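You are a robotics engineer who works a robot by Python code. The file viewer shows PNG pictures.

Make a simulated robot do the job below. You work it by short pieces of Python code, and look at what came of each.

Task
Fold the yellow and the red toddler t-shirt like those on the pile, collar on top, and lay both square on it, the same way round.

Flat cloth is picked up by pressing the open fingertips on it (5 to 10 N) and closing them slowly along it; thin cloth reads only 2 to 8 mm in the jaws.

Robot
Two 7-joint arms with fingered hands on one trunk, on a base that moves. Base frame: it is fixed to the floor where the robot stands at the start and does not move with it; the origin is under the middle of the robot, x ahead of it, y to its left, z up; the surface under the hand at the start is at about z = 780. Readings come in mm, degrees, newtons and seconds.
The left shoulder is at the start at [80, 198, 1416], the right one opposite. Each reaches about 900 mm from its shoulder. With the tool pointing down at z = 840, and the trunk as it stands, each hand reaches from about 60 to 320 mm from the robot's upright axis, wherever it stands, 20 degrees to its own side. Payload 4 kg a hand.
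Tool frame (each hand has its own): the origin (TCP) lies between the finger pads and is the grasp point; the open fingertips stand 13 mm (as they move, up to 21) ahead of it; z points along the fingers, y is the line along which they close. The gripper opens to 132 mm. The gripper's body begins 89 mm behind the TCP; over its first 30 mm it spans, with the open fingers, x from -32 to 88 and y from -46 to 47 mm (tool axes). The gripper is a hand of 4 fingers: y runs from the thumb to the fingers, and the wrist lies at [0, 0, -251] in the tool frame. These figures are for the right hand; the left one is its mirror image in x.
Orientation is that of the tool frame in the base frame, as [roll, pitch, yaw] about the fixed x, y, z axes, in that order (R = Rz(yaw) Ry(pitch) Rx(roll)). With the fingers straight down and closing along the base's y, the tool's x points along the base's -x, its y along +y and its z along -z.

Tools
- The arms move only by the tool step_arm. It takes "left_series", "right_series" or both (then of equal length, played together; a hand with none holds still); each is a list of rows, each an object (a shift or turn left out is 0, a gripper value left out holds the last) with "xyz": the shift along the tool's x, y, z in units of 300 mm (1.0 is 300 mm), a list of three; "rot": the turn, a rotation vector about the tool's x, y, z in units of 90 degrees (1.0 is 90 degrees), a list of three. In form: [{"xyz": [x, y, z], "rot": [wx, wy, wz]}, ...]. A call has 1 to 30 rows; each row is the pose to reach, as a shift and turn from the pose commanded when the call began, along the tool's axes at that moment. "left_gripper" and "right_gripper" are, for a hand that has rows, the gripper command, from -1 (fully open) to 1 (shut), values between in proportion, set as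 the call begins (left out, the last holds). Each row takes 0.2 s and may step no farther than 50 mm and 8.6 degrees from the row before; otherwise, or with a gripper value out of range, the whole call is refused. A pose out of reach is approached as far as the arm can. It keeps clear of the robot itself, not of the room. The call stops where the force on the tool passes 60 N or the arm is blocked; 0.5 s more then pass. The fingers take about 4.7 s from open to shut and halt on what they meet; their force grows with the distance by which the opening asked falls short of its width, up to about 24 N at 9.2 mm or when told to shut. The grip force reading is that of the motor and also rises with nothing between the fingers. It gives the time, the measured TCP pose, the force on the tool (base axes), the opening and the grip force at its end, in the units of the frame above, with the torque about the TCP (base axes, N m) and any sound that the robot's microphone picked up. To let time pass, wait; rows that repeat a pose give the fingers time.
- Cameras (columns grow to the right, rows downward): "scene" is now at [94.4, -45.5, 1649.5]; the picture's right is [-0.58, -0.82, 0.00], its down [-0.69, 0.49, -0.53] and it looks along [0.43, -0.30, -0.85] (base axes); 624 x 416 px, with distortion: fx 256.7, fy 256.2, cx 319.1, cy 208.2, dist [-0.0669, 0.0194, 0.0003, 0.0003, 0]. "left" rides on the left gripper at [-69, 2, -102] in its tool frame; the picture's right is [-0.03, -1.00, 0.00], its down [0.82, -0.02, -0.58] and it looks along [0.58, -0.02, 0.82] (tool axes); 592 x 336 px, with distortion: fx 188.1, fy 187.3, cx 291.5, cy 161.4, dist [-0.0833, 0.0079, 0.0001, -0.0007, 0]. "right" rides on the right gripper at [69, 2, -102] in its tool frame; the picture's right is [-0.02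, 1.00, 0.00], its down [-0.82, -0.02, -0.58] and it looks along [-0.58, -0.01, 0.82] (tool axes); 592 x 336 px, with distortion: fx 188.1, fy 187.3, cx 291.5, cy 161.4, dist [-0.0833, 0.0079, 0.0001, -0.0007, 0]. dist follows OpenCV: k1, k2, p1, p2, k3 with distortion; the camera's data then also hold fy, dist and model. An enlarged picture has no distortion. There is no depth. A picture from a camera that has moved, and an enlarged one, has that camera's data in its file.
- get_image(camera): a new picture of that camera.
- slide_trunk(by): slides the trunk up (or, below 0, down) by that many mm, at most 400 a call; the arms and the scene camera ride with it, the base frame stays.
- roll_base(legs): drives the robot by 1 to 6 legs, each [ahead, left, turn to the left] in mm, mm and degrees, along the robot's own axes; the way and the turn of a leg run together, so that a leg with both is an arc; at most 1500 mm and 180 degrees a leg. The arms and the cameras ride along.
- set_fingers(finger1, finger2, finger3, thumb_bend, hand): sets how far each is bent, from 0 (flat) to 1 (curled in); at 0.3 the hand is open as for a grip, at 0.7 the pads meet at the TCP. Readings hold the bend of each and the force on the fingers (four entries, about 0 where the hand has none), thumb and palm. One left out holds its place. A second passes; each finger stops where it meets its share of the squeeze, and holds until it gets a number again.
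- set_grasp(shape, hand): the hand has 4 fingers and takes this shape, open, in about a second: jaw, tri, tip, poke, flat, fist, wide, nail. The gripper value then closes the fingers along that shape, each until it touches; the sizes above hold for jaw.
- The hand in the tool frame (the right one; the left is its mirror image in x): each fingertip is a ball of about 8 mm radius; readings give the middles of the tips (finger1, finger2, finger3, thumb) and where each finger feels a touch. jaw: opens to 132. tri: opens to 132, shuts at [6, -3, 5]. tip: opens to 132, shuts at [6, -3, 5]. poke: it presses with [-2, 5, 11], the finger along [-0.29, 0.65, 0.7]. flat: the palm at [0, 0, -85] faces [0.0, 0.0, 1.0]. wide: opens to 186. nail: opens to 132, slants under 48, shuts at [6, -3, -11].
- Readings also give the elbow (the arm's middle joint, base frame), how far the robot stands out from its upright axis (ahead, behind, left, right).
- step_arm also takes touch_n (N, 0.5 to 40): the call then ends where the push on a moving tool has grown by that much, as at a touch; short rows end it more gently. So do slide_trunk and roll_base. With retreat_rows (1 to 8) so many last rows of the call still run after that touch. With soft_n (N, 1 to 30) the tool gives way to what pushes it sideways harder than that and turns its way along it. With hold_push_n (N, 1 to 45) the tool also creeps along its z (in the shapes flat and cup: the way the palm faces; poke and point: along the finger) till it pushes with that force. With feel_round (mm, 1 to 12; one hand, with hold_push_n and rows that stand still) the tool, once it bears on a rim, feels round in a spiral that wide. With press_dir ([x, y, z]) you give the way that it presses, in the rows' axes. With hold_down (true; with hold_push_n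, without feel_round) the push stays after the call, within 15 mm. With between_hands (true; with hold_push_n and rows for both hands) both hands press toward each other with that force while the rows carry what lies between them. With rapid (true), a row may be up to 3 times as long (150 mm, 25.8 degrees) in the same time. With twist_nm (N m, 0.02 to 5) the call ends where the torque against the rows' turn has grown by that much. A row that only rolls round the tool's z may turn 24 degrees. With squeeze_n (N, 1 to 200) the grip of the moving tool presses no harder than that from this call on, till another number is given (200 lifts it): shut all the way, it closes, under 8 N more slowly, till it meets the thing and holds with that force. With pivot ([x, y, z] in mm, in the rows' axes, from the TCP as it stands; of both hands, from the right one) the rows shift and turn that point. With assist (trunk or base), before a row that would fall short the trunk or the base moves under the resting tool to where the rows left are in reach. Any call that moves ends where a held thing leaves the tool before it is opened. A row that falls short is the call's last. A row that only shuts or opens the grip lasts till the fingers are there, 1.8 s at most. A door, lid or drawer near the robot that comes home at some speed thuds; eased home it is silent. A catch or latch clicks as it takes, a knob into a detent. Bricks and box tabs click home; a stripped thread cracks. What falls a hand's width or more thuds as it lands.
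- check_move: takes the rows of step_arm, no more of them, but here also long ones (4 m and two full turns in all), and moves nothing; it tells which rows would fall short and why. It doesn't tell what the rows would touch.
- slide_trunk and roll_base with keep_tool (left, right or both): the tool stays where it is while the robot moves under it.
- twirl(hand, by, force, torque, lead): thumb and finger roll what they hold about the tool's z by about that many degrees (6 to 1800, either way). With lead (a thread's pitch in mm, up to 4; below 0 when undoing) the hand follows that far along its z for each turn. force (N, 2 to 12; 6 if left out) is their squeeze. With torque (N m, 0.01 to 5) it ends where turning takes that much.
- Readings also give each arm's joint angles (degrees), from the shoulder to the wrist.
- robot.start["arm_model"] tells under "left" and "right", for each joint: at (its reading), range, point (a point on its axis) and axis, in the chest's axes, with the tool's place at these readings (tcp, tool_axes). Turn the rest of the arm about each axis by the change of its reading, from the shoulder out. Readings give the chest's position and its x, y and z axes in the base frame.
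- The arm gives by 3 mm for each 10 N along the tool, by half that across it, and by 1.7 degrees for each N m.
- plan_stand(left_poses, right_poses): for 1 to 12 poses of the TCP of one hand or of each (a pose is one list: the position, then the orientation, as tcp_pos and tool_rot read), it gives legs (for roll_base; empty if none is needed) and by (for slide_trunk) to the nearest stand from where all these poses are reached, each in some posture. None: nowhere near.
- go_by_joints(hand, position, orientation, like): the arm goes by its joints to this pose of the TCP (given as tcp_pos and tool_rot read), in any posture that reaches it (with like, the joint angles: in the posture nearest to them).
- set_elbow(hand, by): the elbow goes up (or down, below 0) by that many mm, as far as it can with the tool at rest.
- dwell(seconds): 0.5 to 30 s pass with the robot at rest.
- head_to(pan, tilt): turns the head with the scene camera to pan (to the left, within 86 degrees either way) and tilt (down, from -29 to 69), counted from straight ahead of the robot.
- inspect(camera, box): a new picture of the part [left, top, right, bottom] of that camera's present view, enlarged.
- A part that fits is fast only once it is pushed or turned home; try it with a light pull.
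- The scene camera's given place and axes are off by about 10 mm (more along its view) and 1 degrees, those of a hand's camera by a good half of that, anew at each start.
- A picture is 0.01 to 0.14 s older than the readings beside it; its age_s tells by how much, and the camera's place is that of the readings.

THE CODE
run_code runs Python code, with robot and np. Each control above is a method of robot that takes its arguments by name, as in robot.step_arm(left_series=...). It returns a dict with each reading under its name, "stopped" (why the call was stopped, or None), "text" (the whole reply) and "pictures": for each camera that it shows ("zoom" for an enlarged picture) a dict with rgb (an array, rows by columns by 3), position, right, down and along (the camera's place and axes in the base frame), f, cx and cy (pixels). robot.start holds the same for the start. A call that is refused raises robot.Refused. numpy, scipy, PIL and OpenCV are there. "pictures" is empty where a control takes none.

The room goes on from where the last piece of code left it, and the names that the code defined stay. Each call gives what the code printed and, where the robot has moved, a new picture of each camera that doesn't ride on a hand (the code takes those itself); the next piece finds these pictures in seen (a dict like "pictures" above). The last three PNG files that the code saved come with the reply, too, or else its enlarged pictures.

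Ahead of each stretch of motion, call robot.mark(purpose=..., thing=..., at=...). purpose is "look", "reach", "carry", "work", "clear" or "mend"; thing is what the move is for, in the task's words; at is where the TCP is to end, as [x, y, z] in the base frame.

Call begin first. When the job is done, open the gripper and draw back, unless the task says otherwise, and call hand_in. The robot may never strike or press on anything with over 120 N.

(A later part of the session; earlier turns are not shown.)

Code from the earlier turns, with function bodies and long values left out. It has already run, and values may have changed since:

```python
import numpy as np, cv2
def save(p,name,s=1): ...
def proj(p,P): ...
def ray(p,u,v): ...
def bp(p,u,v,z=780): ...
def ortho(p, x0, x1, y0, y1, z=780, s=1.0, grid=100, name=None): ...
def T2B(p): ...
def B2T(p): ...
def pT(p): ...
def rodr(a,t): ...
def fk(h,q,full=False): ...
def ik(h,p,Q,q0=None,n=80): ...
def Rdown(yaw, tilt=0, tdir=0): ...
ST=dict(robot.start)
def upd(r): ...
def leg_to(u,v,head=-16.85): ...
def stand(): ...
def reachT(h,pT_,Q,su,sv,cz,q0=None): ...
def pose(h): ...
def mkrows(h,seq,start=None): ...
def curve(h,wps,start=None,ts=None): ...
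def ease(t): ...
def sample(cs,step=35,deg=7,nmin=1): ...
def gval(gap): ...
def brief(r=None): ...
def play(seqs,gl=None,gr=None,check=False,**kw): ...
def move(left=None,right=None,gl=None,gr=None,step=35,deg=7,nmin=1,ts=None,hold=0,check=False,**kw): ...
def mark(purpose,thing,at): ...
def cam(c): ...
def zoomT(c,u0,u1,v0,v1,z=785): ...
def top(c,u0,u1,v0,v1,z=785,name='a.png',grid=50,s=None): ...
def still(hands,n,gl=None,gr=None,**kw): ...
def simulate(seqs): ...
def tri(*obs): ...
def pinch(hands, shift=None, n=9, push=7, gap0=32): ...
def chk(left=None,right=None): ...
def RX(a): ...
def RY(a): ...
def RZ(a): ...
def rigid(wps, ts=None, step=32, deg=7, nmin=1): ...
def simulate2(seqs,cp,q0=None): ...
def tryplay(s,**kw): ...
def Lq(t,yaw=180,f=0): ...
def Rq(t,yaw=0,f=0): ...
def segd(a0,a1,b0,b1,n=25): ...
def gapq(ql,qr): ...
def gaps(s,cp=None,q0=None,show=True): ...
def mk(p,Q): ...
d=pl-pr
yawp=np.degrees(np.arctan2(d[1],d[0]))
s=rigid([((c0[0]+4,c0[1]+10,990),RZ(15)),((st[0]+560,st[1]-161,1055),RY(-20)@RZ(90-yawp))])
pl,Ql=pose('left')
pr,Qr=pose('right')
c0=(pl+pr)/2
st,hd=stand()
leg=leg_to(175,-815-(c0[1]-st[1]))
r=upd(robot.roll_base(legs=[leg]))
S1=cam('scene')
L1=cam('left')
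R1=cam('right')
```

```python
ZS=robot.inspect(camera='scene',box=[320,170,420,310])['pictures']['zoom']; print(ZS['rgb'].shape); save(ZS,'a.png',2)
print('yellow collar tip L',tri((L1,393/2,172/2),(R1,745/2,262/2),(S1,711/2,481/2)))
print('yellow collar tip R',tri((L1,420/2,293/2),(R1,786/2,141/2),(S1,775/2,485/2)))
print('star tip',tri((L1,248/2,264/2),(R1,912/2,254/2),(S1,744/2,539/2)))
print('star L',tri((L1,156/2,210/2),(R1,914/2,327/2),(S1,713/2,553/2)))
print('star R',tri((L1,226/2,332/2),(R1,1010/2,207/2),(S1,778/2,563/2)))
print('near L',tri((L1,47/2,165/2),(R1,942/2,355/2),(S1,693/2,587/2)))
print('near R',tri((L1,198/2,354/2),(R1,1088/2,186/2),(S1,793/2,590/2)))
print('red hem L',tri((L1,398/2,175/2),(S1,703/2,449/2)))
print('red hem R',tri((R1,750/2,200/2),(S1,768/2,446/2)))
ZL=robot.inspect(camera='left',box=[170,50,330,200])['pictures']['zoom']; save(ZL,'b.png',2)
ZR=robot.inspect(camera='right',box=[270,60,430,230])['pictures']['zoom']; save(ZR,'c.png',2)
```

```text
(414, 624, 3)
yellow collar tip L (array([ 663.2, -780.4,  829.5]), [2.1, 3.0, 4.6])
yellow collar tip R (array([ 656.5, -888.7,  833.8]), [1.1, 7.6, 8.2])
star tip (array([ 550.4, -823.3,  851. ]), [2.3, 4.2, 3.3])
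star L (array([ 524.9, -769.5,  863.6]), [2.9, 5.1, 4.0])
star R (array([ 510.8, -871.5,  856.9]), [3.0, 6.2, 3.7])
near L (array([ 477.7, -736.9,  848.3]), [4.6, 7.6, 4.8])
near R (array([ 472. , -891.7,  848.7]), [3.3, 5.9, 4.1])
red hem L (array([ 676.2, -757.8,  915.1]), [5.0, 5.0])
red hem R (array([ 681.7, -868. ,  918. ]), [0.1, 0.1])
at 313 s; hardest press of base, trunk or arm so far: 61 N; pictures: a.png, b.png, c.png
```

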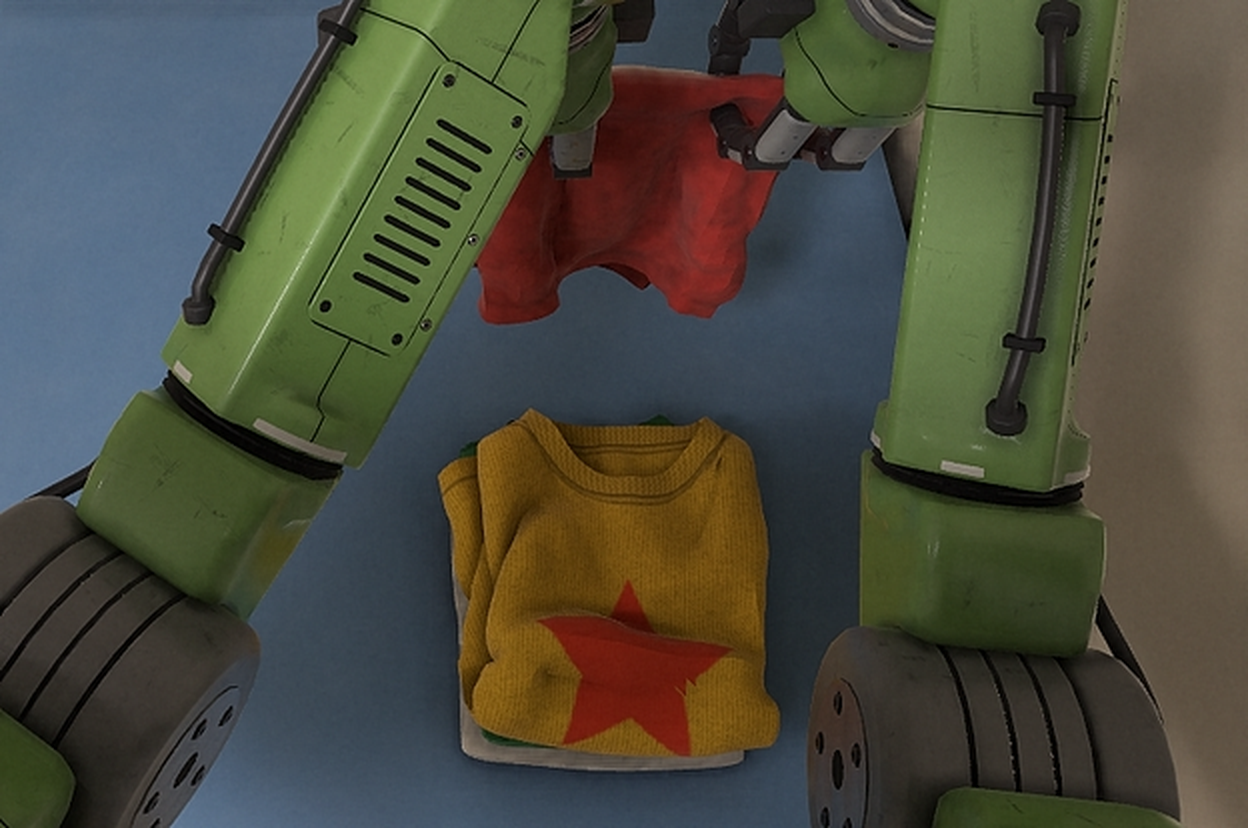

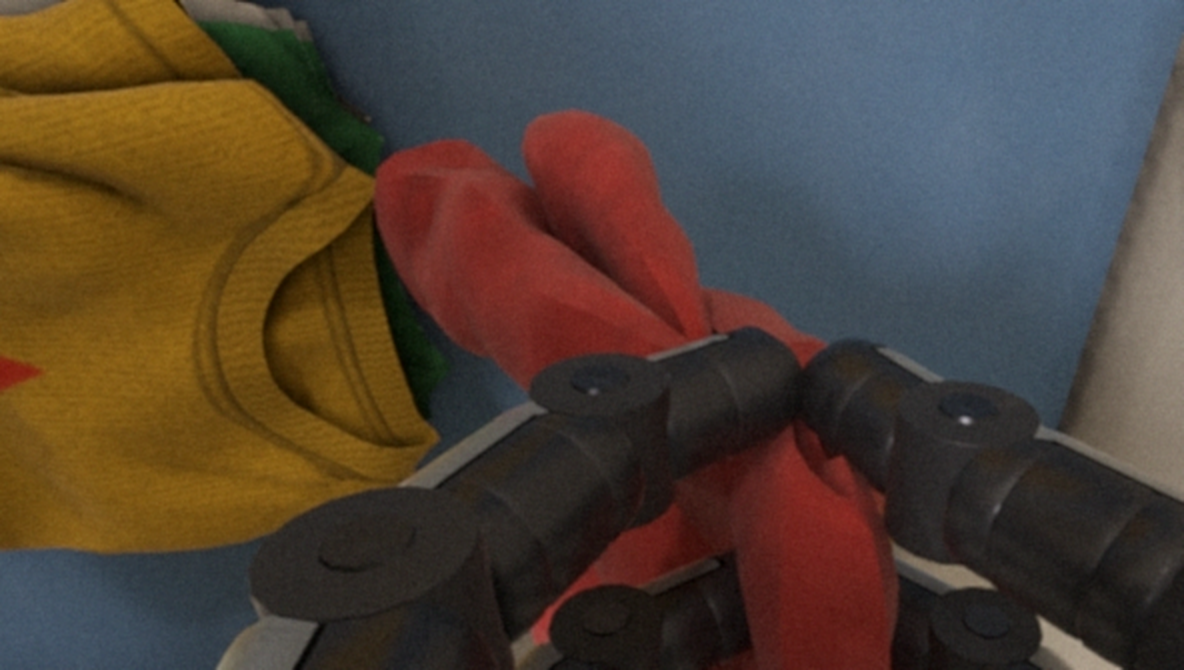

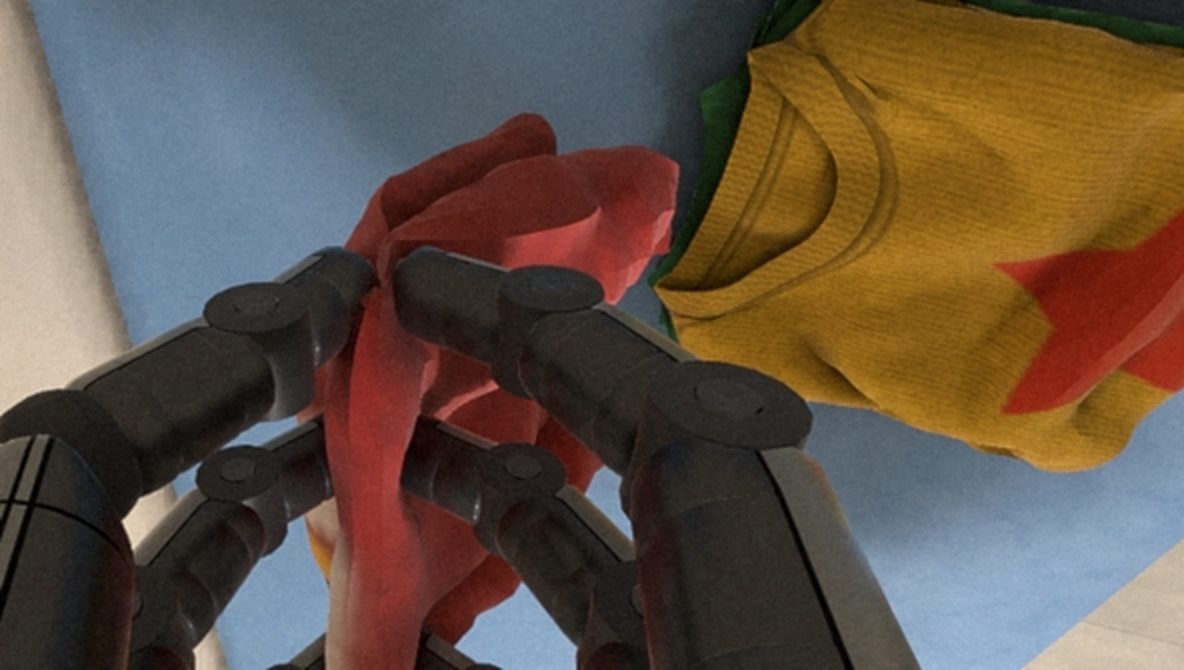

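```python
pl,Ql=pose('left'); pr,Qr=pose('right'); c0=(pl+pr)/2; cp=B2T(ST['chest position']); print(c0,cp)
def pair(c,tilt):
    Rm=RY(-(tilt-20)); return {'left':(np.array(c,float)+Rm@(pl-c0),Rm@Ql),'right':(np.array(c,float)+Rm@(pr-c0),Rm@Qr)}
def simpath(steps):
    q={h:np.array(ST[h+'_joint angles']) for h in('left','right')}
    prev=(c0,20,cp)
    for c,t,ch in steps:
        worst=0; minv=0; ming=999; minz=9999
        for a in np.linspace(0,1,9)[1:]:
            cc=prev[0]+(np.array(c)-prev[0])*a; tt=prev[1]+(t-prev[1])*a; hh=prev[2]+(np.array(ch)-prev[2])*a
            P=pair(cc,tt)
            for h in q:
                q[h],e=ik(h,P[h][0]-hh,P[h][1],q[h]); worst=max(worst,e)
            pts=fk('right',q['right'],True)[2]+hh; minv=min(minv,pts[:,1].min()); ming=min(ming,*gapq(q['left'],q['right']))
            minz=min(minz,pts[:,2].min(),(fk('left',q['left'],True)[2]+hh)[:,2].min())
        print(np.round(c),t,'err',round(worst,1),'minv',round(minv),'gap',round(ming),'minz',round(minz),q['left'].round(),q['right'].round(), 'elbR',pts[3].round())
        prev=(np.array(c,float),t,np.array(ch,float))
print('now right pts',(fk('right',ST['right_joint angles'],True)[2]+cp).round())
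for back,tf in [(110,35),(110,50),(150,50),(150,60)]:
    print('back',back,'tilt',tf)
    c1=cp+[-back,0,0]; c2=c1+[0,0,-78]
    simpath([(c0,20,c1),((712,-814,1055),35,c1),((712,-814,977),35,c2),((640,-814,970),38,c2),((570,-814,935),(38+tf)/2,c2),((503,-814,880),tf,c2),((470,-814,900),tf,c2),((450,-814,970),tf,c2)])
```

```text
[ 733.66466652 -813.87700521 1055.75      ] [ 177.73090598 -653.74913006 1412.2       ]
now right pts [[ 256. -850. 1513.]
 [ 256. -850. 1413.]
 [ 262. -851. 1245.]
 [ 389. -866. 1130.]
 [ 487. -877. 1163.]
 [ 648. -895. 1293.]
 [ 672. -888. 1228.]]
back 110 tilt 35
[ 734. -814. 1056.] 20 err 0.5 minv -898 gap 139 minz 1134 [-29.  40.  17.  53. 142. 107.  -7.] [   5.   26.   21.   72.   51. -124. -141.] elbR [ 366. -871. 1173.]
[ 712 -814 1055] 35 err 0.4 minv -898 gap 139 minz 1123 [-33.  23.  21.  71. 137.  97.  -0.] [   6.   11.   21.   92.   44. -108. -152.] elbR [ 296. -867. 1123.]
[ 712 -814  977] 35 err 0.4 minv -898 gap 139 minz 1045 [-33.  23.  21.  71. 137.  97.  -0.] [   6.   11.   21.   92.   44. -108. -152.] elbR [ 296. -867. 1045.]
[ 640 -814  970] 38 err 0.2 minv -898 gap 139 minz 1019 [-39.   9.  25.  85. 131. 101.   2.] [   8.   -4.   23.  107.   45. -107. -153.] elbR [ 220. -861. 1019.]
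[ 570 -814  935] 36.5 err 0.2 minv -898 gap 139 minz 1008 [-45.  -1.  25.  93. 128. 103.   7.] [  10.  -17.   20.  117.   44. -104. -157.] elbR [ 146. -850. 1008.]
[ 503 -814  880] 35 err 0.3 minv -898 gap 139 minz 1008 [-52.  -9.  22.  97. 127.  99.  18.] [  13.  -27.   14.  124.   41.  -92. -167.] elbR [  68. -833. 1013.]
[ 470 -814  900] 35 err 0.1 minv -898 gap 139 minz 1012 [-57. -13.  25. 102. 122. 105.  17.] [  15.  -33.   15.  130.   43.  -95. -167.] elbR [  40. -823. 1023.]
[ 450 -814  970] 35 err 0.4 minv -898 gap 139 minz 1014 [-60. -15.  34. 106. 111. 122.   5.] [  17.  -37.   24.  138.   52. -113. -157.] elbR [  47. -821. 1029.]
back 110 tilt 50
[ 734. -814. 1056.] 20 err 0.5 minv -898 gap 139 minz 1134 [-29.  40.  17.  53. 142. 107.  -7.] [   5.   26.   21.   72.   51. -124. -141.] elbR [ 366. -871. 1173.]
[ 712 -814 1055] 35 err 0.4 minv -898 gap 139 minz 1123 [-33.  23.  21.  71. 137.  97.  -0.] [   6.   11.   21.   92.   44. -108. -152.] elbR [ 296. -867. 1123.]
[ 712 -814  977] 35 err 0.4 minv -898 gap 139 minz 1045 [-33.  23.  21.  71. 137.  97.  -0.] [   6.   11.   21.   92.   44. -108. -152.] elbR [ 296. -867. 1045.]
[ 640 -814  970] 38 err 0.2 minv -898 gap 139 minz 1019 [-39.   9.  25.  85. 131. 101.   2.] [   8.   -4.   23.  107.   45. -107. -153.] elbR [ 220. -861. 1019.]
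[ 570 -814  935] 44.0 err 0.5 minv -898 gap 140 minz 1006 [-48.  -4.  23.  96. 125.  93.  14.] [  11.  -20.   16.  121.   40.  -90. -166.] elbR [ 114. -844. 1007.]
[ 503 -814  880] 50 err 27.5 minv -898 gap 118 minz 992 [-59. -12.  16.  99. 117.  83.  35.] [   5.  -23.  -12.  137.   25.  -64. -170.] elbR [  14. -838. 1022.]
[ 470 -814  900] 50 err 28.8 minv -866 gap 116 minz 993 [-64. -16.  18. 104. 112.  91.  34.] [   6.  -29.  -12.  144.   25.  -65. -170.] elbR [ -18. -834. 1037.]
[ 450 -814  970] 50 err 27.9 minv -877 gap 117 minz 1003 [-68. -18.  26. 110. 104. 106.  21.] [  12.  -42.   12.  145.   37.  -81. -170.] elbR [ -16. -815. 1047.]
back 150 tilt 50
[ 734. -814. 1056.] 20 err 0.2 minv -898 gap 139 minz 1135 [-27.  53.   8.  41. 147.  97.  -4.] [   5.   36.   15.   63.   46. -116. -146.] elbR [ 356. -872. 1199.]
[ 712 -814 1055] 35 err 0.4 minv -898 gap 139 minz 1140 [-31.  32.  16.  63. 141.  92.   1.] [   6.   19.   18.   84.   41. -103. -154.] elbR [ 288. -869. 1140.]
[ 712 -814  977] 35 err 0.4 minv -898 gap 139 minz 1062 [-31.  32.  16.  63. 141.  92.   1.] [   6.   19.   18.   84.   41. -103. -154.] elbR [ 288. -869. 1062.]
[ 640 -814  970] 38 err 0.2 minv -898 gap 139 minz 1028 [-36.  16.  22.  79. 135.  97.   2.] [   7.    3.   21.  100.   43. -105. -154.] elbR [ 215. -864. 1028.]
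[ 570 -814  935] 44.0 err 0.4 minv -898 gap 140 minz 1005 [-43.   2.  21.  91. 129.  90.  13.] [   9.  -13.   16.  115.   39.  -90. -164.] elbR [ 113. -852. 1005.]
[ 503 -814  880] 50 err 22.7 minv -898 gap 123 minz 992 [-53.  -8.  15.  96. 121.  79.  32.] [   6.  -16.  -12.  133.   27.  -67. -170.] elbR [  16. -840. 1007.]
[ 470 -814  900] 50 err 22.9 minv -874 gap 123 minz 993 [-58. -12.  17. 101. 117.  86.  31.] [   7.  -21.  -12.  140.   29.  -70. -170.] elbR [ -14. -835. 1017.]
[ 450 -814  970] 50 err 21.4 minv -891 gap 124 minz 1003 [-61. -14.  25. 108. 110. 101.  19.] [  14.  -29.    3.  145.   42.  -86. -170.] elbR [ -12. -820. 1021.]
back 150 tilt 60
[ 734. -814. 1056.] 20 err 0.2 minv -898 gap 139 minz 1135 [-27.  53.   8.  41. 147.  97.  -4.] [   5.   36.   15.   63.   46. -116. -146.] elbR [ 356. -872. 1199.]
[ 712 -814 1055] 35 err 0.4 minv -898 gap 139 minz 1140 [-31.  32.  16.  63. 141.  92.   1.] [   6.   19.   18.   84.   41. -103. -154.] elbR [ 288. -869. 1140.]
[ 712 -814  977] 35 err 0.4 minv -898 gap 139 minz 1062 [-31.  32.  16.  63. 141.  92.   1.] [   6.   19.   18.   84.   41. -103. -154.] elbR [ 288. -869. 1062.]
[ 640 -814  970] 38 err 0.2 minv -898 gap 139 minz 1028 [-36.  16.  22.  79. 135.  97.   2.] [   7.    3.   21.  100.   43. -105. -154.] elbR [ 215. -864. 1028.]
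[ 570 -814  935] 49.0 err 0.5 minv -898 gap 140 minz 1004 [-45.  -0.  19.  92. 127.  83.  18.] [  10.  -15.   14.  116.   37.  -80. -170.] elbR [  94. -848. 1004.]
[ 503 -814  880] 60 err 36.6 minv -895 gap 109 minz 968 [-57.  -8.  11.  94. 111.  70.  46.] [   1.  -22.  -12.  129.   13.  -43. -170.] elbR [ -18. -849. 1018.]
[ 470 -814  900] 60 err 36.6 minv -853 gap 108 minz 971 [-62. -12.  13. 100. 107.  78.  43.] [   1.  -28.  -12.  136.   13.  -43. -170.] elbR [ -51. -848. 1034.]
[ 450 -814  970] 60 err 36.0 minv -861 gap 109 minz 988 [-65. -16.  20. 108. 104.  91.  31.] [   4.  -35.   -1.  145.   23.  -59. -170.] elbR [ -59. -838. 1040.]
at 313 s; hardest press of base, trunk or arm so far: 61 N; pictures: none, as the robot has not moved
```

```python
print(ST.get('trunk travel'))
for back,dn,tf in [(110,160,48),(110,200,50),(130,180,50)]:
    print('back',back,'down',dn,'tilt',tf)
    c1=cp+[-back,0,0]; c2=c1+[0,0,-dn]
    simpath([(c0,20,c1),(c0,20,c2),((712,-814,977),35,c2),((640,-814,970),38,c2),((570,-814,935),(38+tf)/2,c2),((503,-814,880),tf,c2),((470,-814,895),tf,c2),((450,-814,970),tf-5,c2)])
```

```text
None
back 110 down 160 tilt 48
[ 734. -814. 1056.] 20 err 0.5 minv -898 gap 139 minz 1134 [-29.  40.  17.  53. 142. 107.  -7.] [   5.   26.   21.   72.   51. -124. -141.] elbR [ 366. -871. 1173.]
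[ 734. -814. 1056.] 20 err 0.5 minv -898 gap 139 minz 1102 [-29.  49.  29.  48. 128. 131. -22.] [   5.   33.   42.   60.   74. -154. -117.] elbR [ 407. -875. 1102.]
[ 712 -814  977] 35 err 0.0 minv -898 gap 139 minz 992 [-33.  26.  29.  71. 131. 111.  -9.] [   6.   15.   28.   92.   54. -125. -140.] elbR [ 329. -871.  992.]
[ 640 -814  970] 38 err 0.2 minv -898 gap 139 minz 960 [-39.  11.  34.  85. 124. 116.  -9.] [   8.   -0.   31.  108.   56. -128. -139.] elbR [ 262. -867.  960.]
[ 570 -814  935] 43.0 err 0.5 minv -898 gap 140 minz 930 [-47.  -3.  33.  98. 119. 110.   0.] [  11.  -16.   24.  126.   50. -114. -151.] elbR [ 161. -853.  930.]
[ 503 -814  880] 48 err 1.6 minv -898 gap 139 minz 927 [-58. -13.  26. 105. 114. 100.  18.] [  15.  -23.   -3.  145.   43.  -88. -170.] elbR [  44. -823.  931.]
[ 470 -814  895] 48 err 6.8 minv -896 gap 136 minz 933 [-63. -16.  29. 109. 108. 107.  17.] [  17.  -35.    9.  145.   44.  -90. -170.] elbR [  18. -812.  947.]
[ 450 -814  970] 43 err 2.7 minv -898 gap 138 minz 937 [-64. -16.  44. 108.  97. 130.  -4.] [  20.  -40.   33.  144.   60. -120. -152.] elbR [  60. -820.  953.]
back 110 down 200 tilt 50
[ 734. -814. 1056.] 20 err 0.5 minv -898 gap 139 minz 1134 [-29.  40.  17.  53. 142. 107.  -7.] [   5.   26.   21.   72.   51. -124. -141.] elbR [ 366. -871. 1173.]
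[ 734. -814. 1056.] 20 err 0.0 minv -898 gap 139 minz 1076 [-29.  53.  31.  44. 125. 136. -25.] [   5.   36.   48.   53.   79. -160. -112.] elbR [ 414. -876. 1094.]
[ 712 -814  977] 35 err 0.0 minv -898 gap 139 minz 971 [-33.  28.  32.  69. 128. 118. -14.] [   6.   18.   32.   91.   59. -134. -134.] elbR [ 347. -873.  971.]
[ 640 -814  970] 38 err 0.2 minv -898 gap 139 minz 937 [-39.  13.  39.  83. 119. 123. -14.] [   8.    2.   37.  106.   63. -138. -131.] elbR [ 285. -870.  937.]
[ 570 -814  935] 44.0 err 0.5 minv -898 gap 140 minz 896 [-48.  -2.  38.  98. 115. 117.  -5.] [  11.  -13.   28.  127.   56. -123. -144.] elbR [ 185. -858.  896.]
[ 503 -814  880] 50 err 0.4 minv -898 gap 140 minz 887 [-59. -14.  30. 107. 110. 105.  13.] [  16.  -29.   12.  143.   46.  -93. -167.] elbR [  52. -823.  895.]
[ 470 -814  895] 50 err 0.7 minv -898 gap 139 minz 896 [-64. -16.  33. 110. 104. 112.  11.] [  20.  -39.   19.  145.   49.  -94. -170.] elbR [  23. -807.  912.]
[ 450 -814  970] 45 err 0.1 minv -898 gap 139 minz 903 [-65. -16.  50. 107.  91. 136. -11.] [  21.  -44.   45.  142.   64. -126. -148.] elbR [  75. -823.  925.]
back 130 down 180 tilt 50
[ 734. -814. 1056.] 20 err 0.1 minv -898 gap 139 minz 1134 [-28.  46.  13.  47. 144. 102.  -5.] [   5.   31.   18.   68.   49. -120. -143.] elbR [ 361. -872. 1185.]
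[ 734. -814. 1056.] 20 err 0.5 minv -898 gap 139 minz 1104 [-28.  56.  25.  42. 130. 128. -20.] [   5.   40.   38.   56.   72. -152. -119.] elbR [ 405. -876. 1105.]
[ 712 -814  977] 35 err 0.0 minv -898 gap 139 minz 989 [-32.  31.  28.  67. 132. 111. -10.] [   6.   20.   28.   88.   54. -126. -139.] elbR [ 331. -872.  989.]
[ 640 -814  970] 38 err 0.2 minv -898 gap 139 minz 953 [-37.  15.  35.  81. 124. 117. -11.] [   8.    4.   33.  104.   58. -130. -137.] elbR [ 268. -869.  953.]
[ 570 -814  935] 44.0 err 0.5 minv -898 gap 140 minz 915 [-45.  -0.  34.  95. 119. 111.  -2.] [  10.  -12.   27.  123.   51. -116. -148.] elbR [ 167. -858.  915.]
[ 503 -814  880] 50 err 0.4 minv -898 gap 140 minz 907 [-56. -12.  28. 104. 114.  99.  15.] [  14.  -28.   13.  137.   43.  -88. -169.] elbR [  41. -829.  913.]
[ 470 -814  895] 50 err 0.5 minv -898 gap 139 minz 914 [-61. -15.  30. 108. 109. 106.  14.] [  17.  -32.   11.  144.   46.  -91. -170.] elbR [  16. -816.  921.]
[ 450 -814  970] 45 err 0.5 minv -898 gap 139 minz 919 [-62. -14.  45. 107.  98. 129.  -6.] [  18.  -34.   34.  143.   62. -125. -147.] elbR [  71. -832.  925.]
at 313 s; hardest press of base, trunk or arm so far: 61 N; pictures: none, as the robot has not moved
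```

```python
c1=cp+[-150,0,0]; c2=c1+[0,0,-140]
simpath([((715,-814,1030),35,cp),((715,-814,1030),35,c1),((715,-814,1030),35,c2),((705,-814,977),35,c2),((640,-814,970),37,c2),((570,-814,935),40,c2),((500,-814,880),43,c2),((470,-814,895),43,c2),((455,-814,970),38,c2)])
s=rigid([((715,-814,1030),RY(-15))],step=12,deg=3); print(len(s['left']))
mark('carry','folded red t-shirt',[500,-814,880])
r=tryplay(s)
r=upd(robot.roll_base(legs=[[-150,0,0]],keep_tool='both')); brief(r); print(stand())
print(ST['left_joint angles'],ST['right_joint angles'])
```

```text
[ 715 -814 1030] 35 err 0.5 minv -898 gap 139 minz 1091 [-41.   4.  26.  88. 130. 105.   2.] [   9.   -9.   22.  111.   46. -110. -152.] elbR [ 303. -858. 1091.]
[ 715 -814 1030] 35 err 0.0 minv -898 gap 139 minz 1094 [-30.  32.  15.  60. 143.  86.   4.] [   6.   19.   15.   82.   39.  -98. -157.] elbR [ 283. -869. 1134.]
[ 715 -814 1030] 35 err 0.5 minv -898 gap 139 minz 1046 [-30.  36.  26.  62. 133. 109. -10.] [   6.   25.   27.   83.   53. -125. -140.] elbR [ 331. -873. 1046.]
[ 705 -814  977] 35 err 0.1 minv -898 gap 139 minz 1017 [-31.  31.  23.  65. 136. 103.  -5.] [   6.   20.   23.   86.   48. -116. -146.] elbR [ 304. -871. 1017.]
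[ 640 -814  970] 37 err 0.1 minv -898 gap 139 minz 985 [-35.  17.  29.  78. 130. 109.  -6.] [   7.    6.   27.  100.   51. -120. -144.] elbR [ 246. -868.  985.]
[ 570 -814  935] 40 err 0.3 minv -898 gap 139 minz 954 [-42.   3.  30.  91. 126. 107.   0.] [   9.   -9.   25.  116.   48. -112. -150.] elbR [ 159. -859.  954.]
[ 500 -814  880] 43 err 0.5 minv -898 gap 140 minz 946 [-51.  -8.  25.  99. 122.  98.  14.] [  12.  -24.   15.  127.   42.  -93. -165.] elbR [  52. -839.  947.]
[ 470 -814  895] 43 err 0.1 minv -898 gap 139 minz 948 [-55. -11.  28. 103. 118. 104.  13.] [  14.  -29.   16.  133.   44.  -96. -165.] elbR [  27. -831.  954.]
[ 455 -814  970] 38 err 0.5 minv -898 gap 139 minz 954 [-55. -11.  41. 102. 108. 128.  -6.] [  14.  -29.   35.  133.   60. -128. -143.] elbR [  79. -844.  962.]
7
left [ 714.1 -757.1 1030. ] z [ 0.58 -0.11 -0.81] y [-0.81 -0.   -0.58] F [-0.6  1.7 -4.3] gap 0.0 grip 24.1 ff [0.0, 0.0, 0.1, 0.0, 0.1, 0.1]
right [ 715.  -874.6 1030.5] z [ 0.57  0.1  -0.81] y [-0.82 -0.01 -0.58] F [0.1 3.8 1.2] gap 0.3 grip 24.3 ff [0.0, 0.1, 0.0, 0.1, 0.0, 0.0]
>> left joints allow a turn about the tool's z of: [180.0, -170.0]
>> right joints allow a turn about the tool's z of: [330.0, -20.0]
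>> hardest press of base, trunk or arm so far: 61 N
>> stops so far: 1
left [ 717.  -757.2 1029. ] z [ 0.58 -0.11 -0.81] y [-0.81 -0.   -0.58] F [ 0.5 -0.7 -4. ] gap 0.0 grip 23.6 ff [0.0, 0.0, 0.1, 0.1, 0.0, 0.0]
right [ 716.9 -874.4 1029.8] z [ 0.57  0.1  -0.81] y [-0.82 -0.01 -0.58] F [-1.2  3.8 -1. ] gap 0.3 grip 23.8 ff [0.0, 0.0, 0.1, 0.0, 0.0, 0.0]
>> hardest press of base, trunk or arm so far: 61 N
>> stops so far: 1
(array([  24.6, -654.3]), -17.0)
[-30.2, 31.0, 15.4, 60.8, 142.7, 86.8, 3.4] [5.3, 17.9, 16.4, 81.9, 38.7, -97.9, -156.6]
at 319 s; hardest press of base, trunk or arm so far: 61 N; pictures: scene
```

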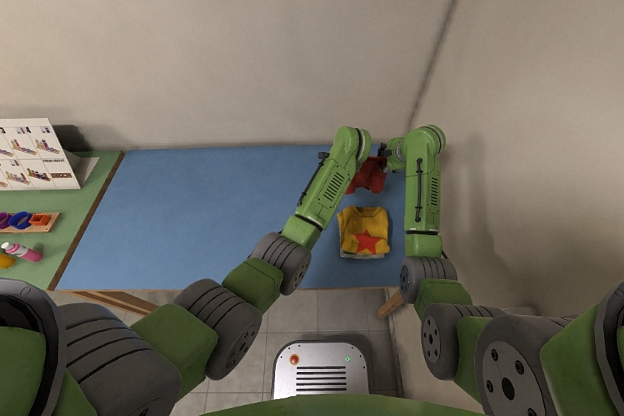

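```python
r=upd(robot.slide_trunk(by=-140,keep_tool='both')); brief(r); print(ST['chest position'],ST['left_joint angles'],ST['right_joint angles'])
S1=cam('scene'); L1=cam('left'); R1=cam('right')
ZS=robot.inspect(camera='scene',box=[320,130,430,250])['pictures']['zoom']
save(ZS,'a.png',2); save(R1,'b.png',2); save(L1,'c.png',2)
```

```text
left [ 716.9 -756.9 1029.6] z [ 0.58 -0.11 -0.81] y [-0.81 -0.   -0.58] F [-1.7 -1.  -2.2] gap 0.0 grip 24.1 ff [0.0, 0.0, 0.0, 0.1, 0.0, 0.0]
right [ 716.4 -874.5 1029.9] z [ 0.57  0.1  -0.81] y [-0.82 -0.01 -0.58] F [ 0.1  3.5 -0.2] gap 0.3 grip 23.9 ff [0.0, 0.0, 0.0, 0.1, 0.0, 0.1]
>> hardest press of base, trunk or arm so far: 61 N
>> stops so far: 1
[-161.3, -636.6, 1280.8] [-30.2, 37.6, 20.6, 66.7, 133.0, 110.0, -10.6] [5.3, 26.2, 22.5, 86.2, 52.4, -124.5, -140.0]
at 324 s; hardest press of base, trunk or arm so far: 61 N; pictures: scene, a.png, b.png, c.png
```

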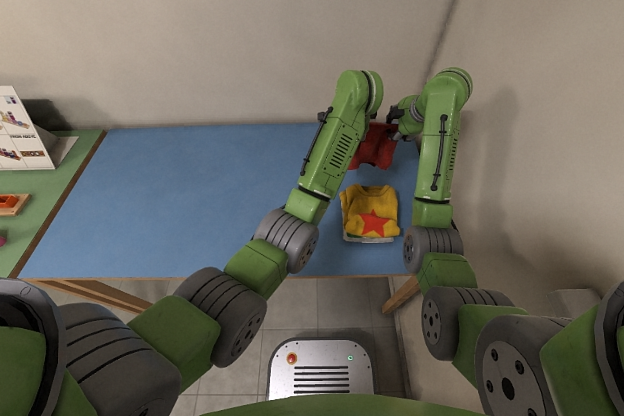

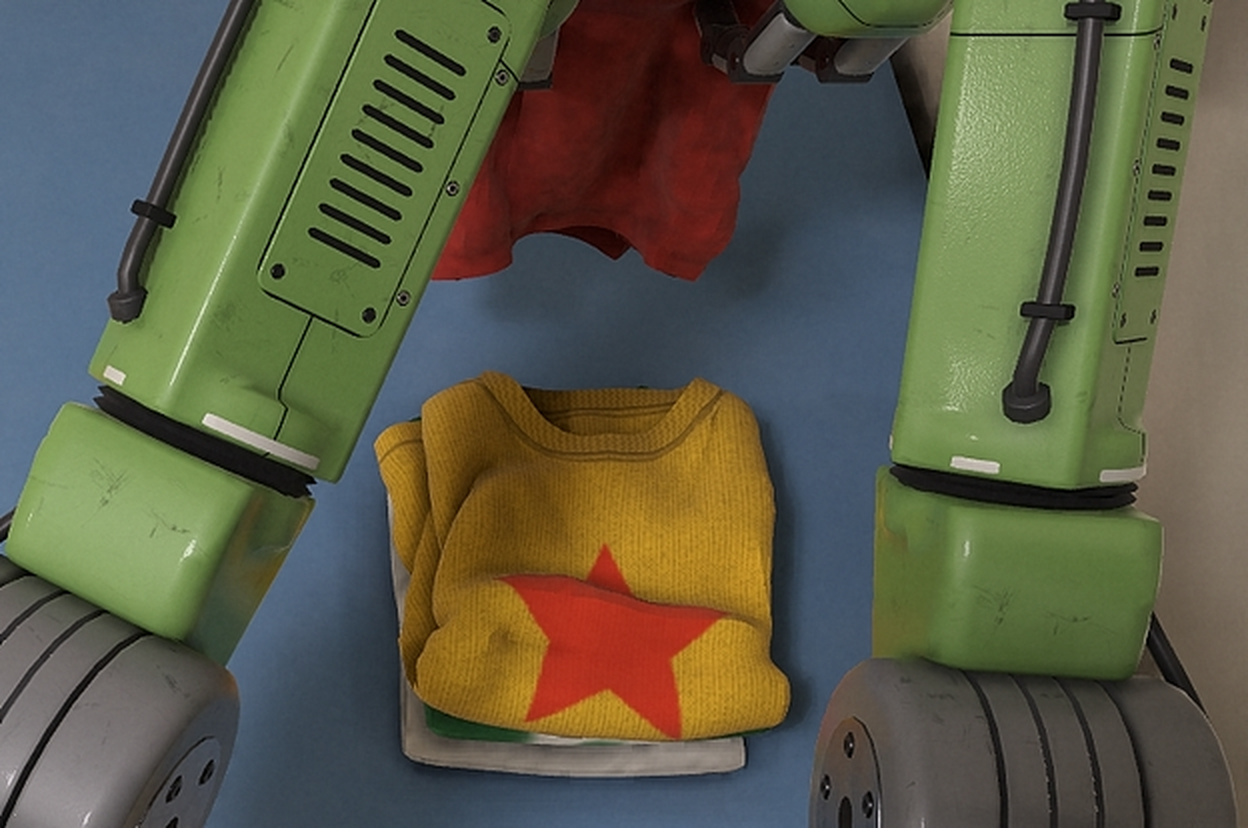

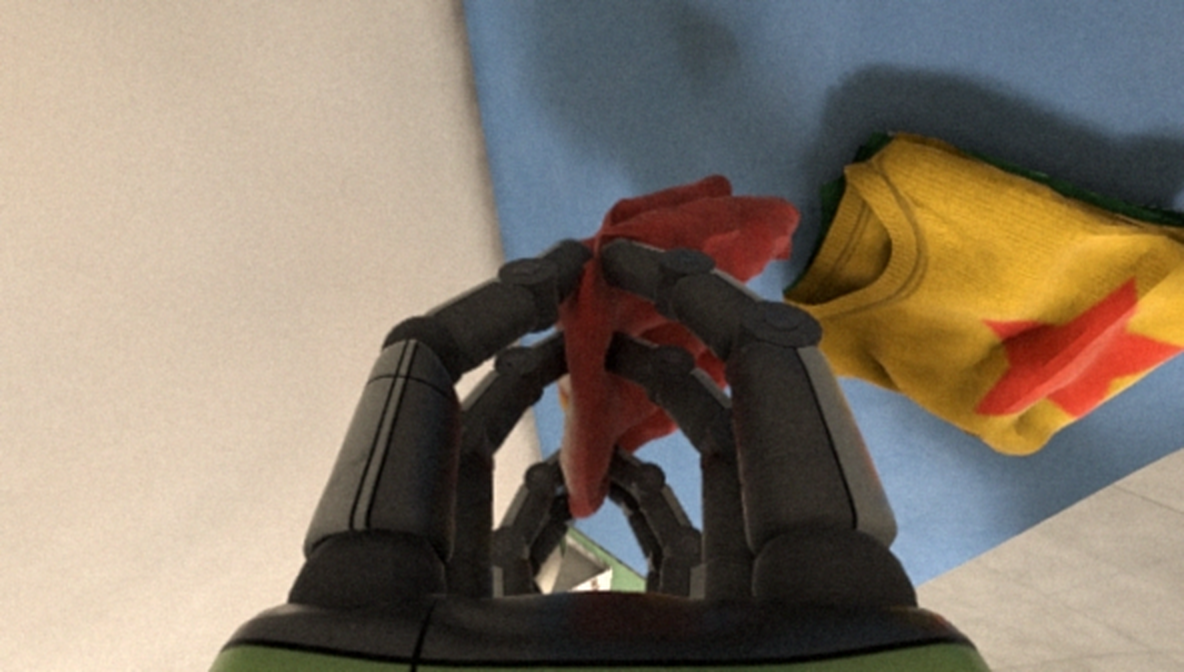

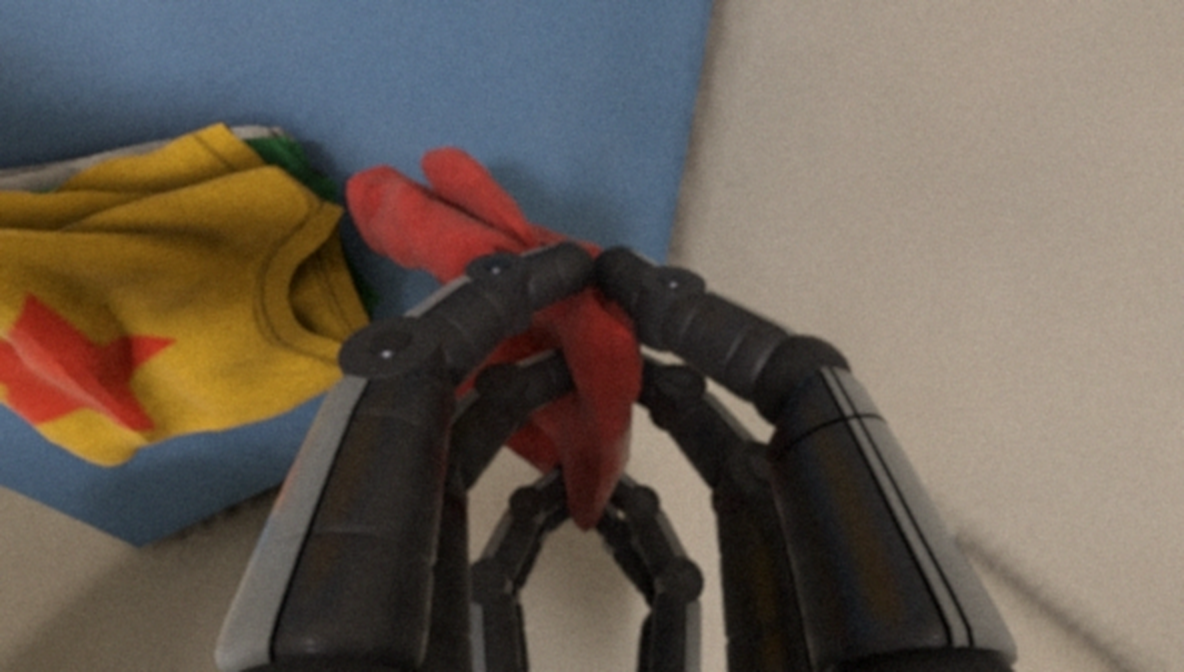

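```python
print('red hem L',tri((L1,350/2,188/2),(ZS,450/2,279/2)))
print('red hem R',tri((R1,797/2,212/2),(ZS,695/2,279/2)))
print('red hem R2',tri((R1,785/2,257/2),(ZS,645/2,266/2)))
print('yel tip L',tri((L1,343/2,207/2),(R1,783/2,296/2),(ZS,492/2,372/2)))
print('yel tip R',tri((R1,846/2,168/2),(ZS,697/2,379/2)))
print('star tip',tri((L1,175/2,341/2),(R1,983/2,320/2),(ZS,606/2,543/2)))
print('star L',tri((L1,28/2,296/2),(R1,977/2,412/2),(ZS,498/2,577/2)))
print('star R',tri((L1,154/2,429/2),(R1,1134/2,279/2),(ZS,726/2,615/2)))
print('yel hem corner',tri((L1,222/2,124/2),(ZS,375/2,443/2)))
```

```text
red hem L (array([ 671.6, -754.4,  885.5]), [3.1, 3.1])
red hem R (array([ 673.9, -870.6,  886.8]), [2.5, 2.5])
red hem R2 (array([ 672.5, -846.3,  896. ]), [0.9, 0.9])
yel tip L (array([ 665.7, -781.5,  828.2]), [0.2, 3.6, 3.5])
yel tip R (array([ 659.1, -882.4,  828.2]), [2.3, 2.3])
star tip (array([ 552.1, -822.7,  849.4]), [4.1, 5.6, 2.4])
star L (array([ 524.8, -768.3,  864.4]), [5.0, 6.4, 2.6])
star R (array([ 511.5, -870.9,  855.8]), [6.1, 6.4, 3.0])
yel hem corner (array([ 622.3, -723.1,  824. ]), [0.8, 0.8])
at 324 s; hardest press of base, trunk or arm so far: 61 N; pictures: none, as the robot has not moved
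```

```python
s=rigid([((708,-815,990),np.eye(3)),((696,-815,974),np.eye(3)),((655,-815,968),RY(-1)),((605,-815,957),RY(-3))],step=14,deg=3); print(len(s['left']))
gaps(s)
r=tryplay(s)
S1=cam('scene'); L1=cam('left'); R1=cam('right')
ZS=robot.inspect(camera='scene',box=[320,140,430,260])['pictures']['zoom']
save(ZS,'a.png',2); save(R1,'b.png',2); save(L1,'c.png',2)
```

```text
15
forearm [168, 168, 168, 168, 168, 168, 168, 168, 168, 168, 168, 168, 168, 168, 168]
wrist [138, 138, 138, 138, 138, 138, 138, 138, 138, 138, 138, 138, 138, 138, 138]
ikerr 0.3 [-38.  13.  24.  89. 127. 110.  -5.] [   8.    0.   22.  111.   50. -118. -146.]
left [ 604.  -756.1  956.8] z [ 0.62 -0.11 -0.78] y [-0.78 -0.   -0.62] F [ 1.9 -0.6 -3.1] gap 0.0 grip 23.5 ff [0.0, 0.0, 0.0, 0.1, 0.0, 0.0]
right [ 604.4 -873.4  957.3] z [ 0.61  0.09 -0.79] y [-0.79 -0.01 -0.62] F [0.  3.4 0.1] gap 0.3 grip 24.4 ff [0.1, 0.1, 0.0, 0.0, 0.1, 0.1]
>> left joints allow a turn about the tool's z of: [170.0, -180.0]
>> right joints allow a turn about the tool's z of: [330.0, -20.0]
>> hardest press of base, trunk or arm so far: 61 N
>> stops so far: 1
at 329 s; hardest press of base, trunk or arm so far: 61 N; pictures: scene, a.png, b.png, c.png
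```

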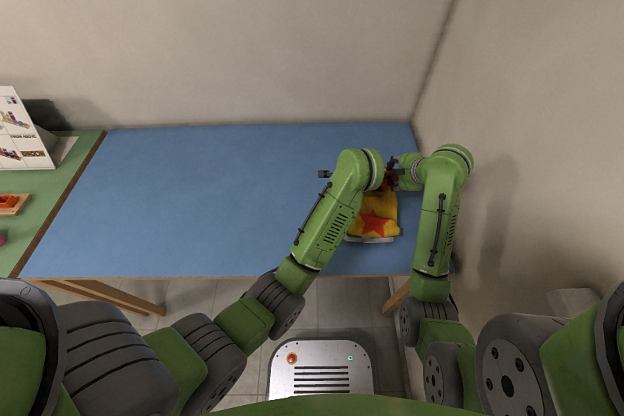

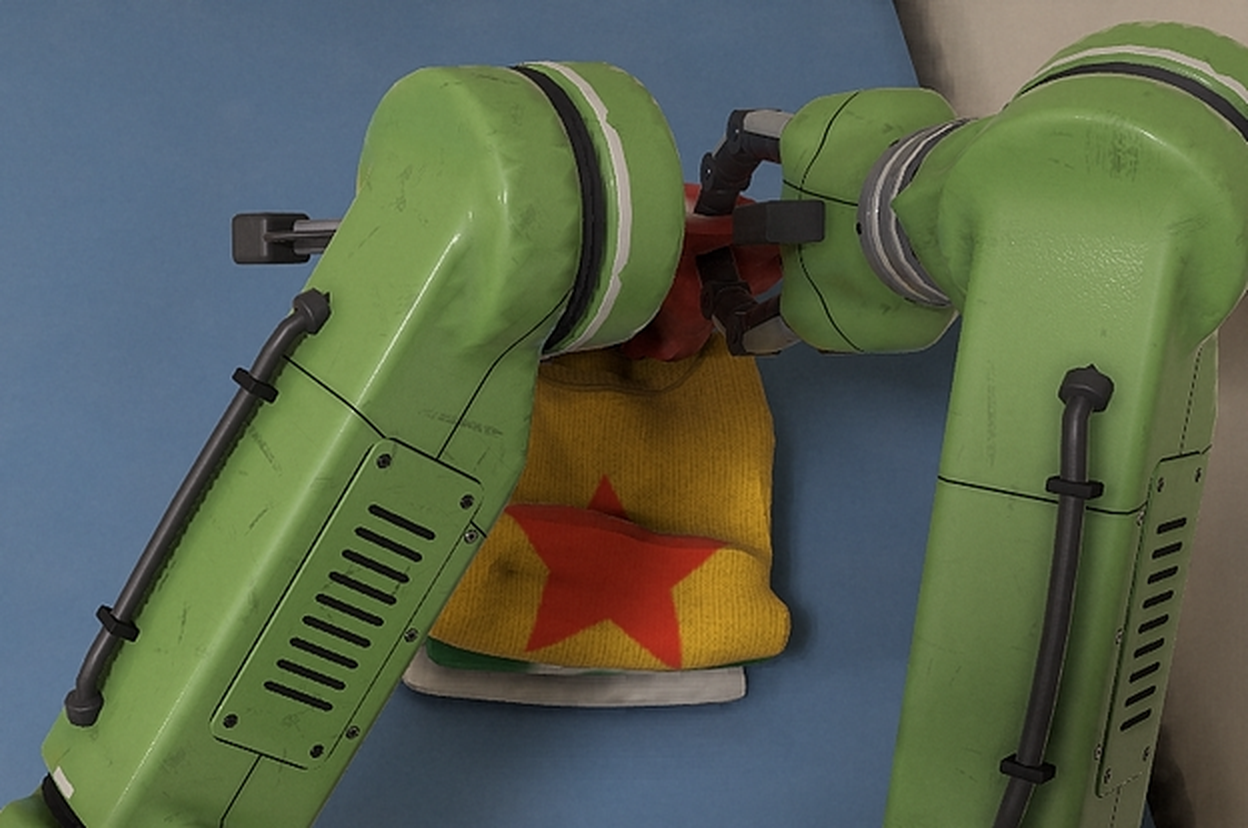

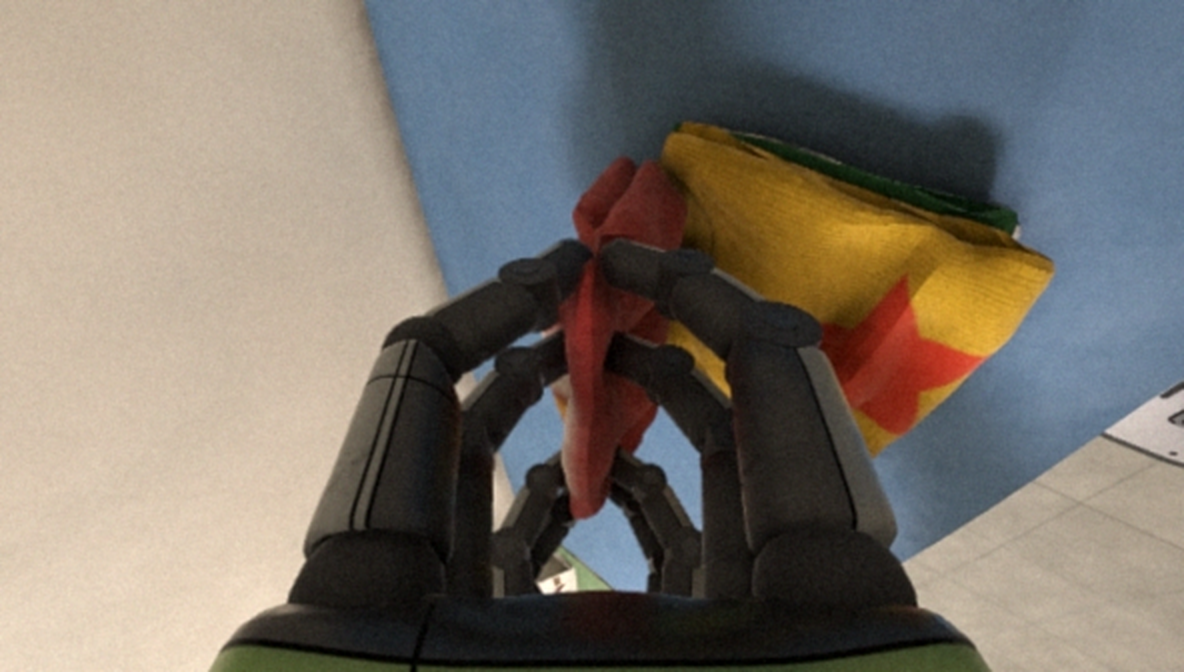

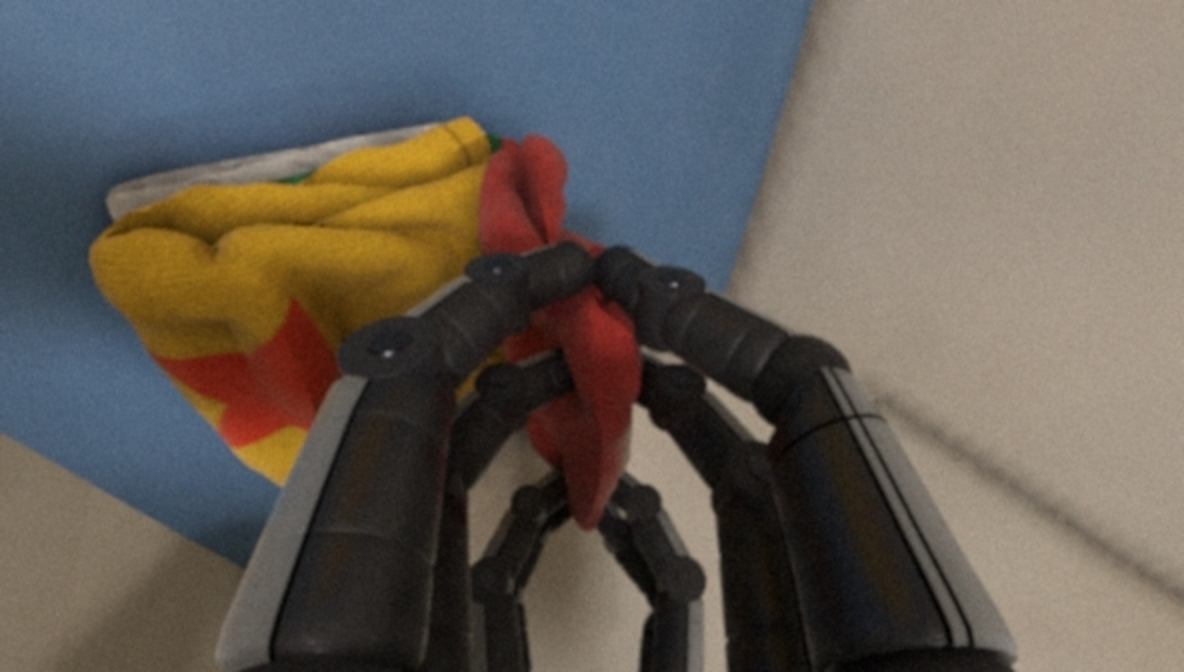

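```python
s=rigid([((565,-815,934),RY(-2)),((530,-815,906),RY(-4)),((506,-815,885),RY(-5))],step=14,deg=3); print(len(s['left']))
gaps(s)
r=tryplay(s)
S1=cam('scene'); L1=cam('left'); R1=cam('right')
ZS=robot.inspect(camera='scene',box=[320,140,430,260])['pictures']['zoom']
save(ZS,'a.png',2); save(R1,'b.png',2); save(L1,'c.png',2)
```

```text
11
forearm [166, 166, 166, 166, 166, 166, 166, 165, 165, 165, 164]
wrist [137, 137, 137, 137, 137, 137, 137, 137, 137, 137, 137]
ikerr 0.5 [-50.  -4.  20. 101. 123.  99.  13.] [  11.  -22.   13.  128.   41.  -93. -164.]
left [ 506.9 -757.   883.8] z [ 0.68 -0.11 -0.73] y [-0.73 -0.   -0.68] F [ 0.1 -0.2 -2.3] gap 0.0 grip 24.0 ff [0.0, 0.1, 0.0, 0.1, 0.1, 0.1]
right [ 506.2 -873.5  884.8] z [ 0.68  0.09 -0.73] y [-0.73 -0.01 -0.68] F [0.1 5.2 1.8] gap 0.3 grip 23.9 ff [0.0, 0.0, 0.1, 0.1, 0.0, 0.0]
>> left joints allow a turn about the tool's z of: [190.0, -160.0]
>> right joints allow a turn about the tool's z of: [340.0, 0.0]
>> hardest press of base, trunk or arm so far: 61 N
>> stops so far: 1
at 332 s; hardest press of base, trunk or arm so far: 61 N; pictures: scene, a.png, b.png, c.png
```

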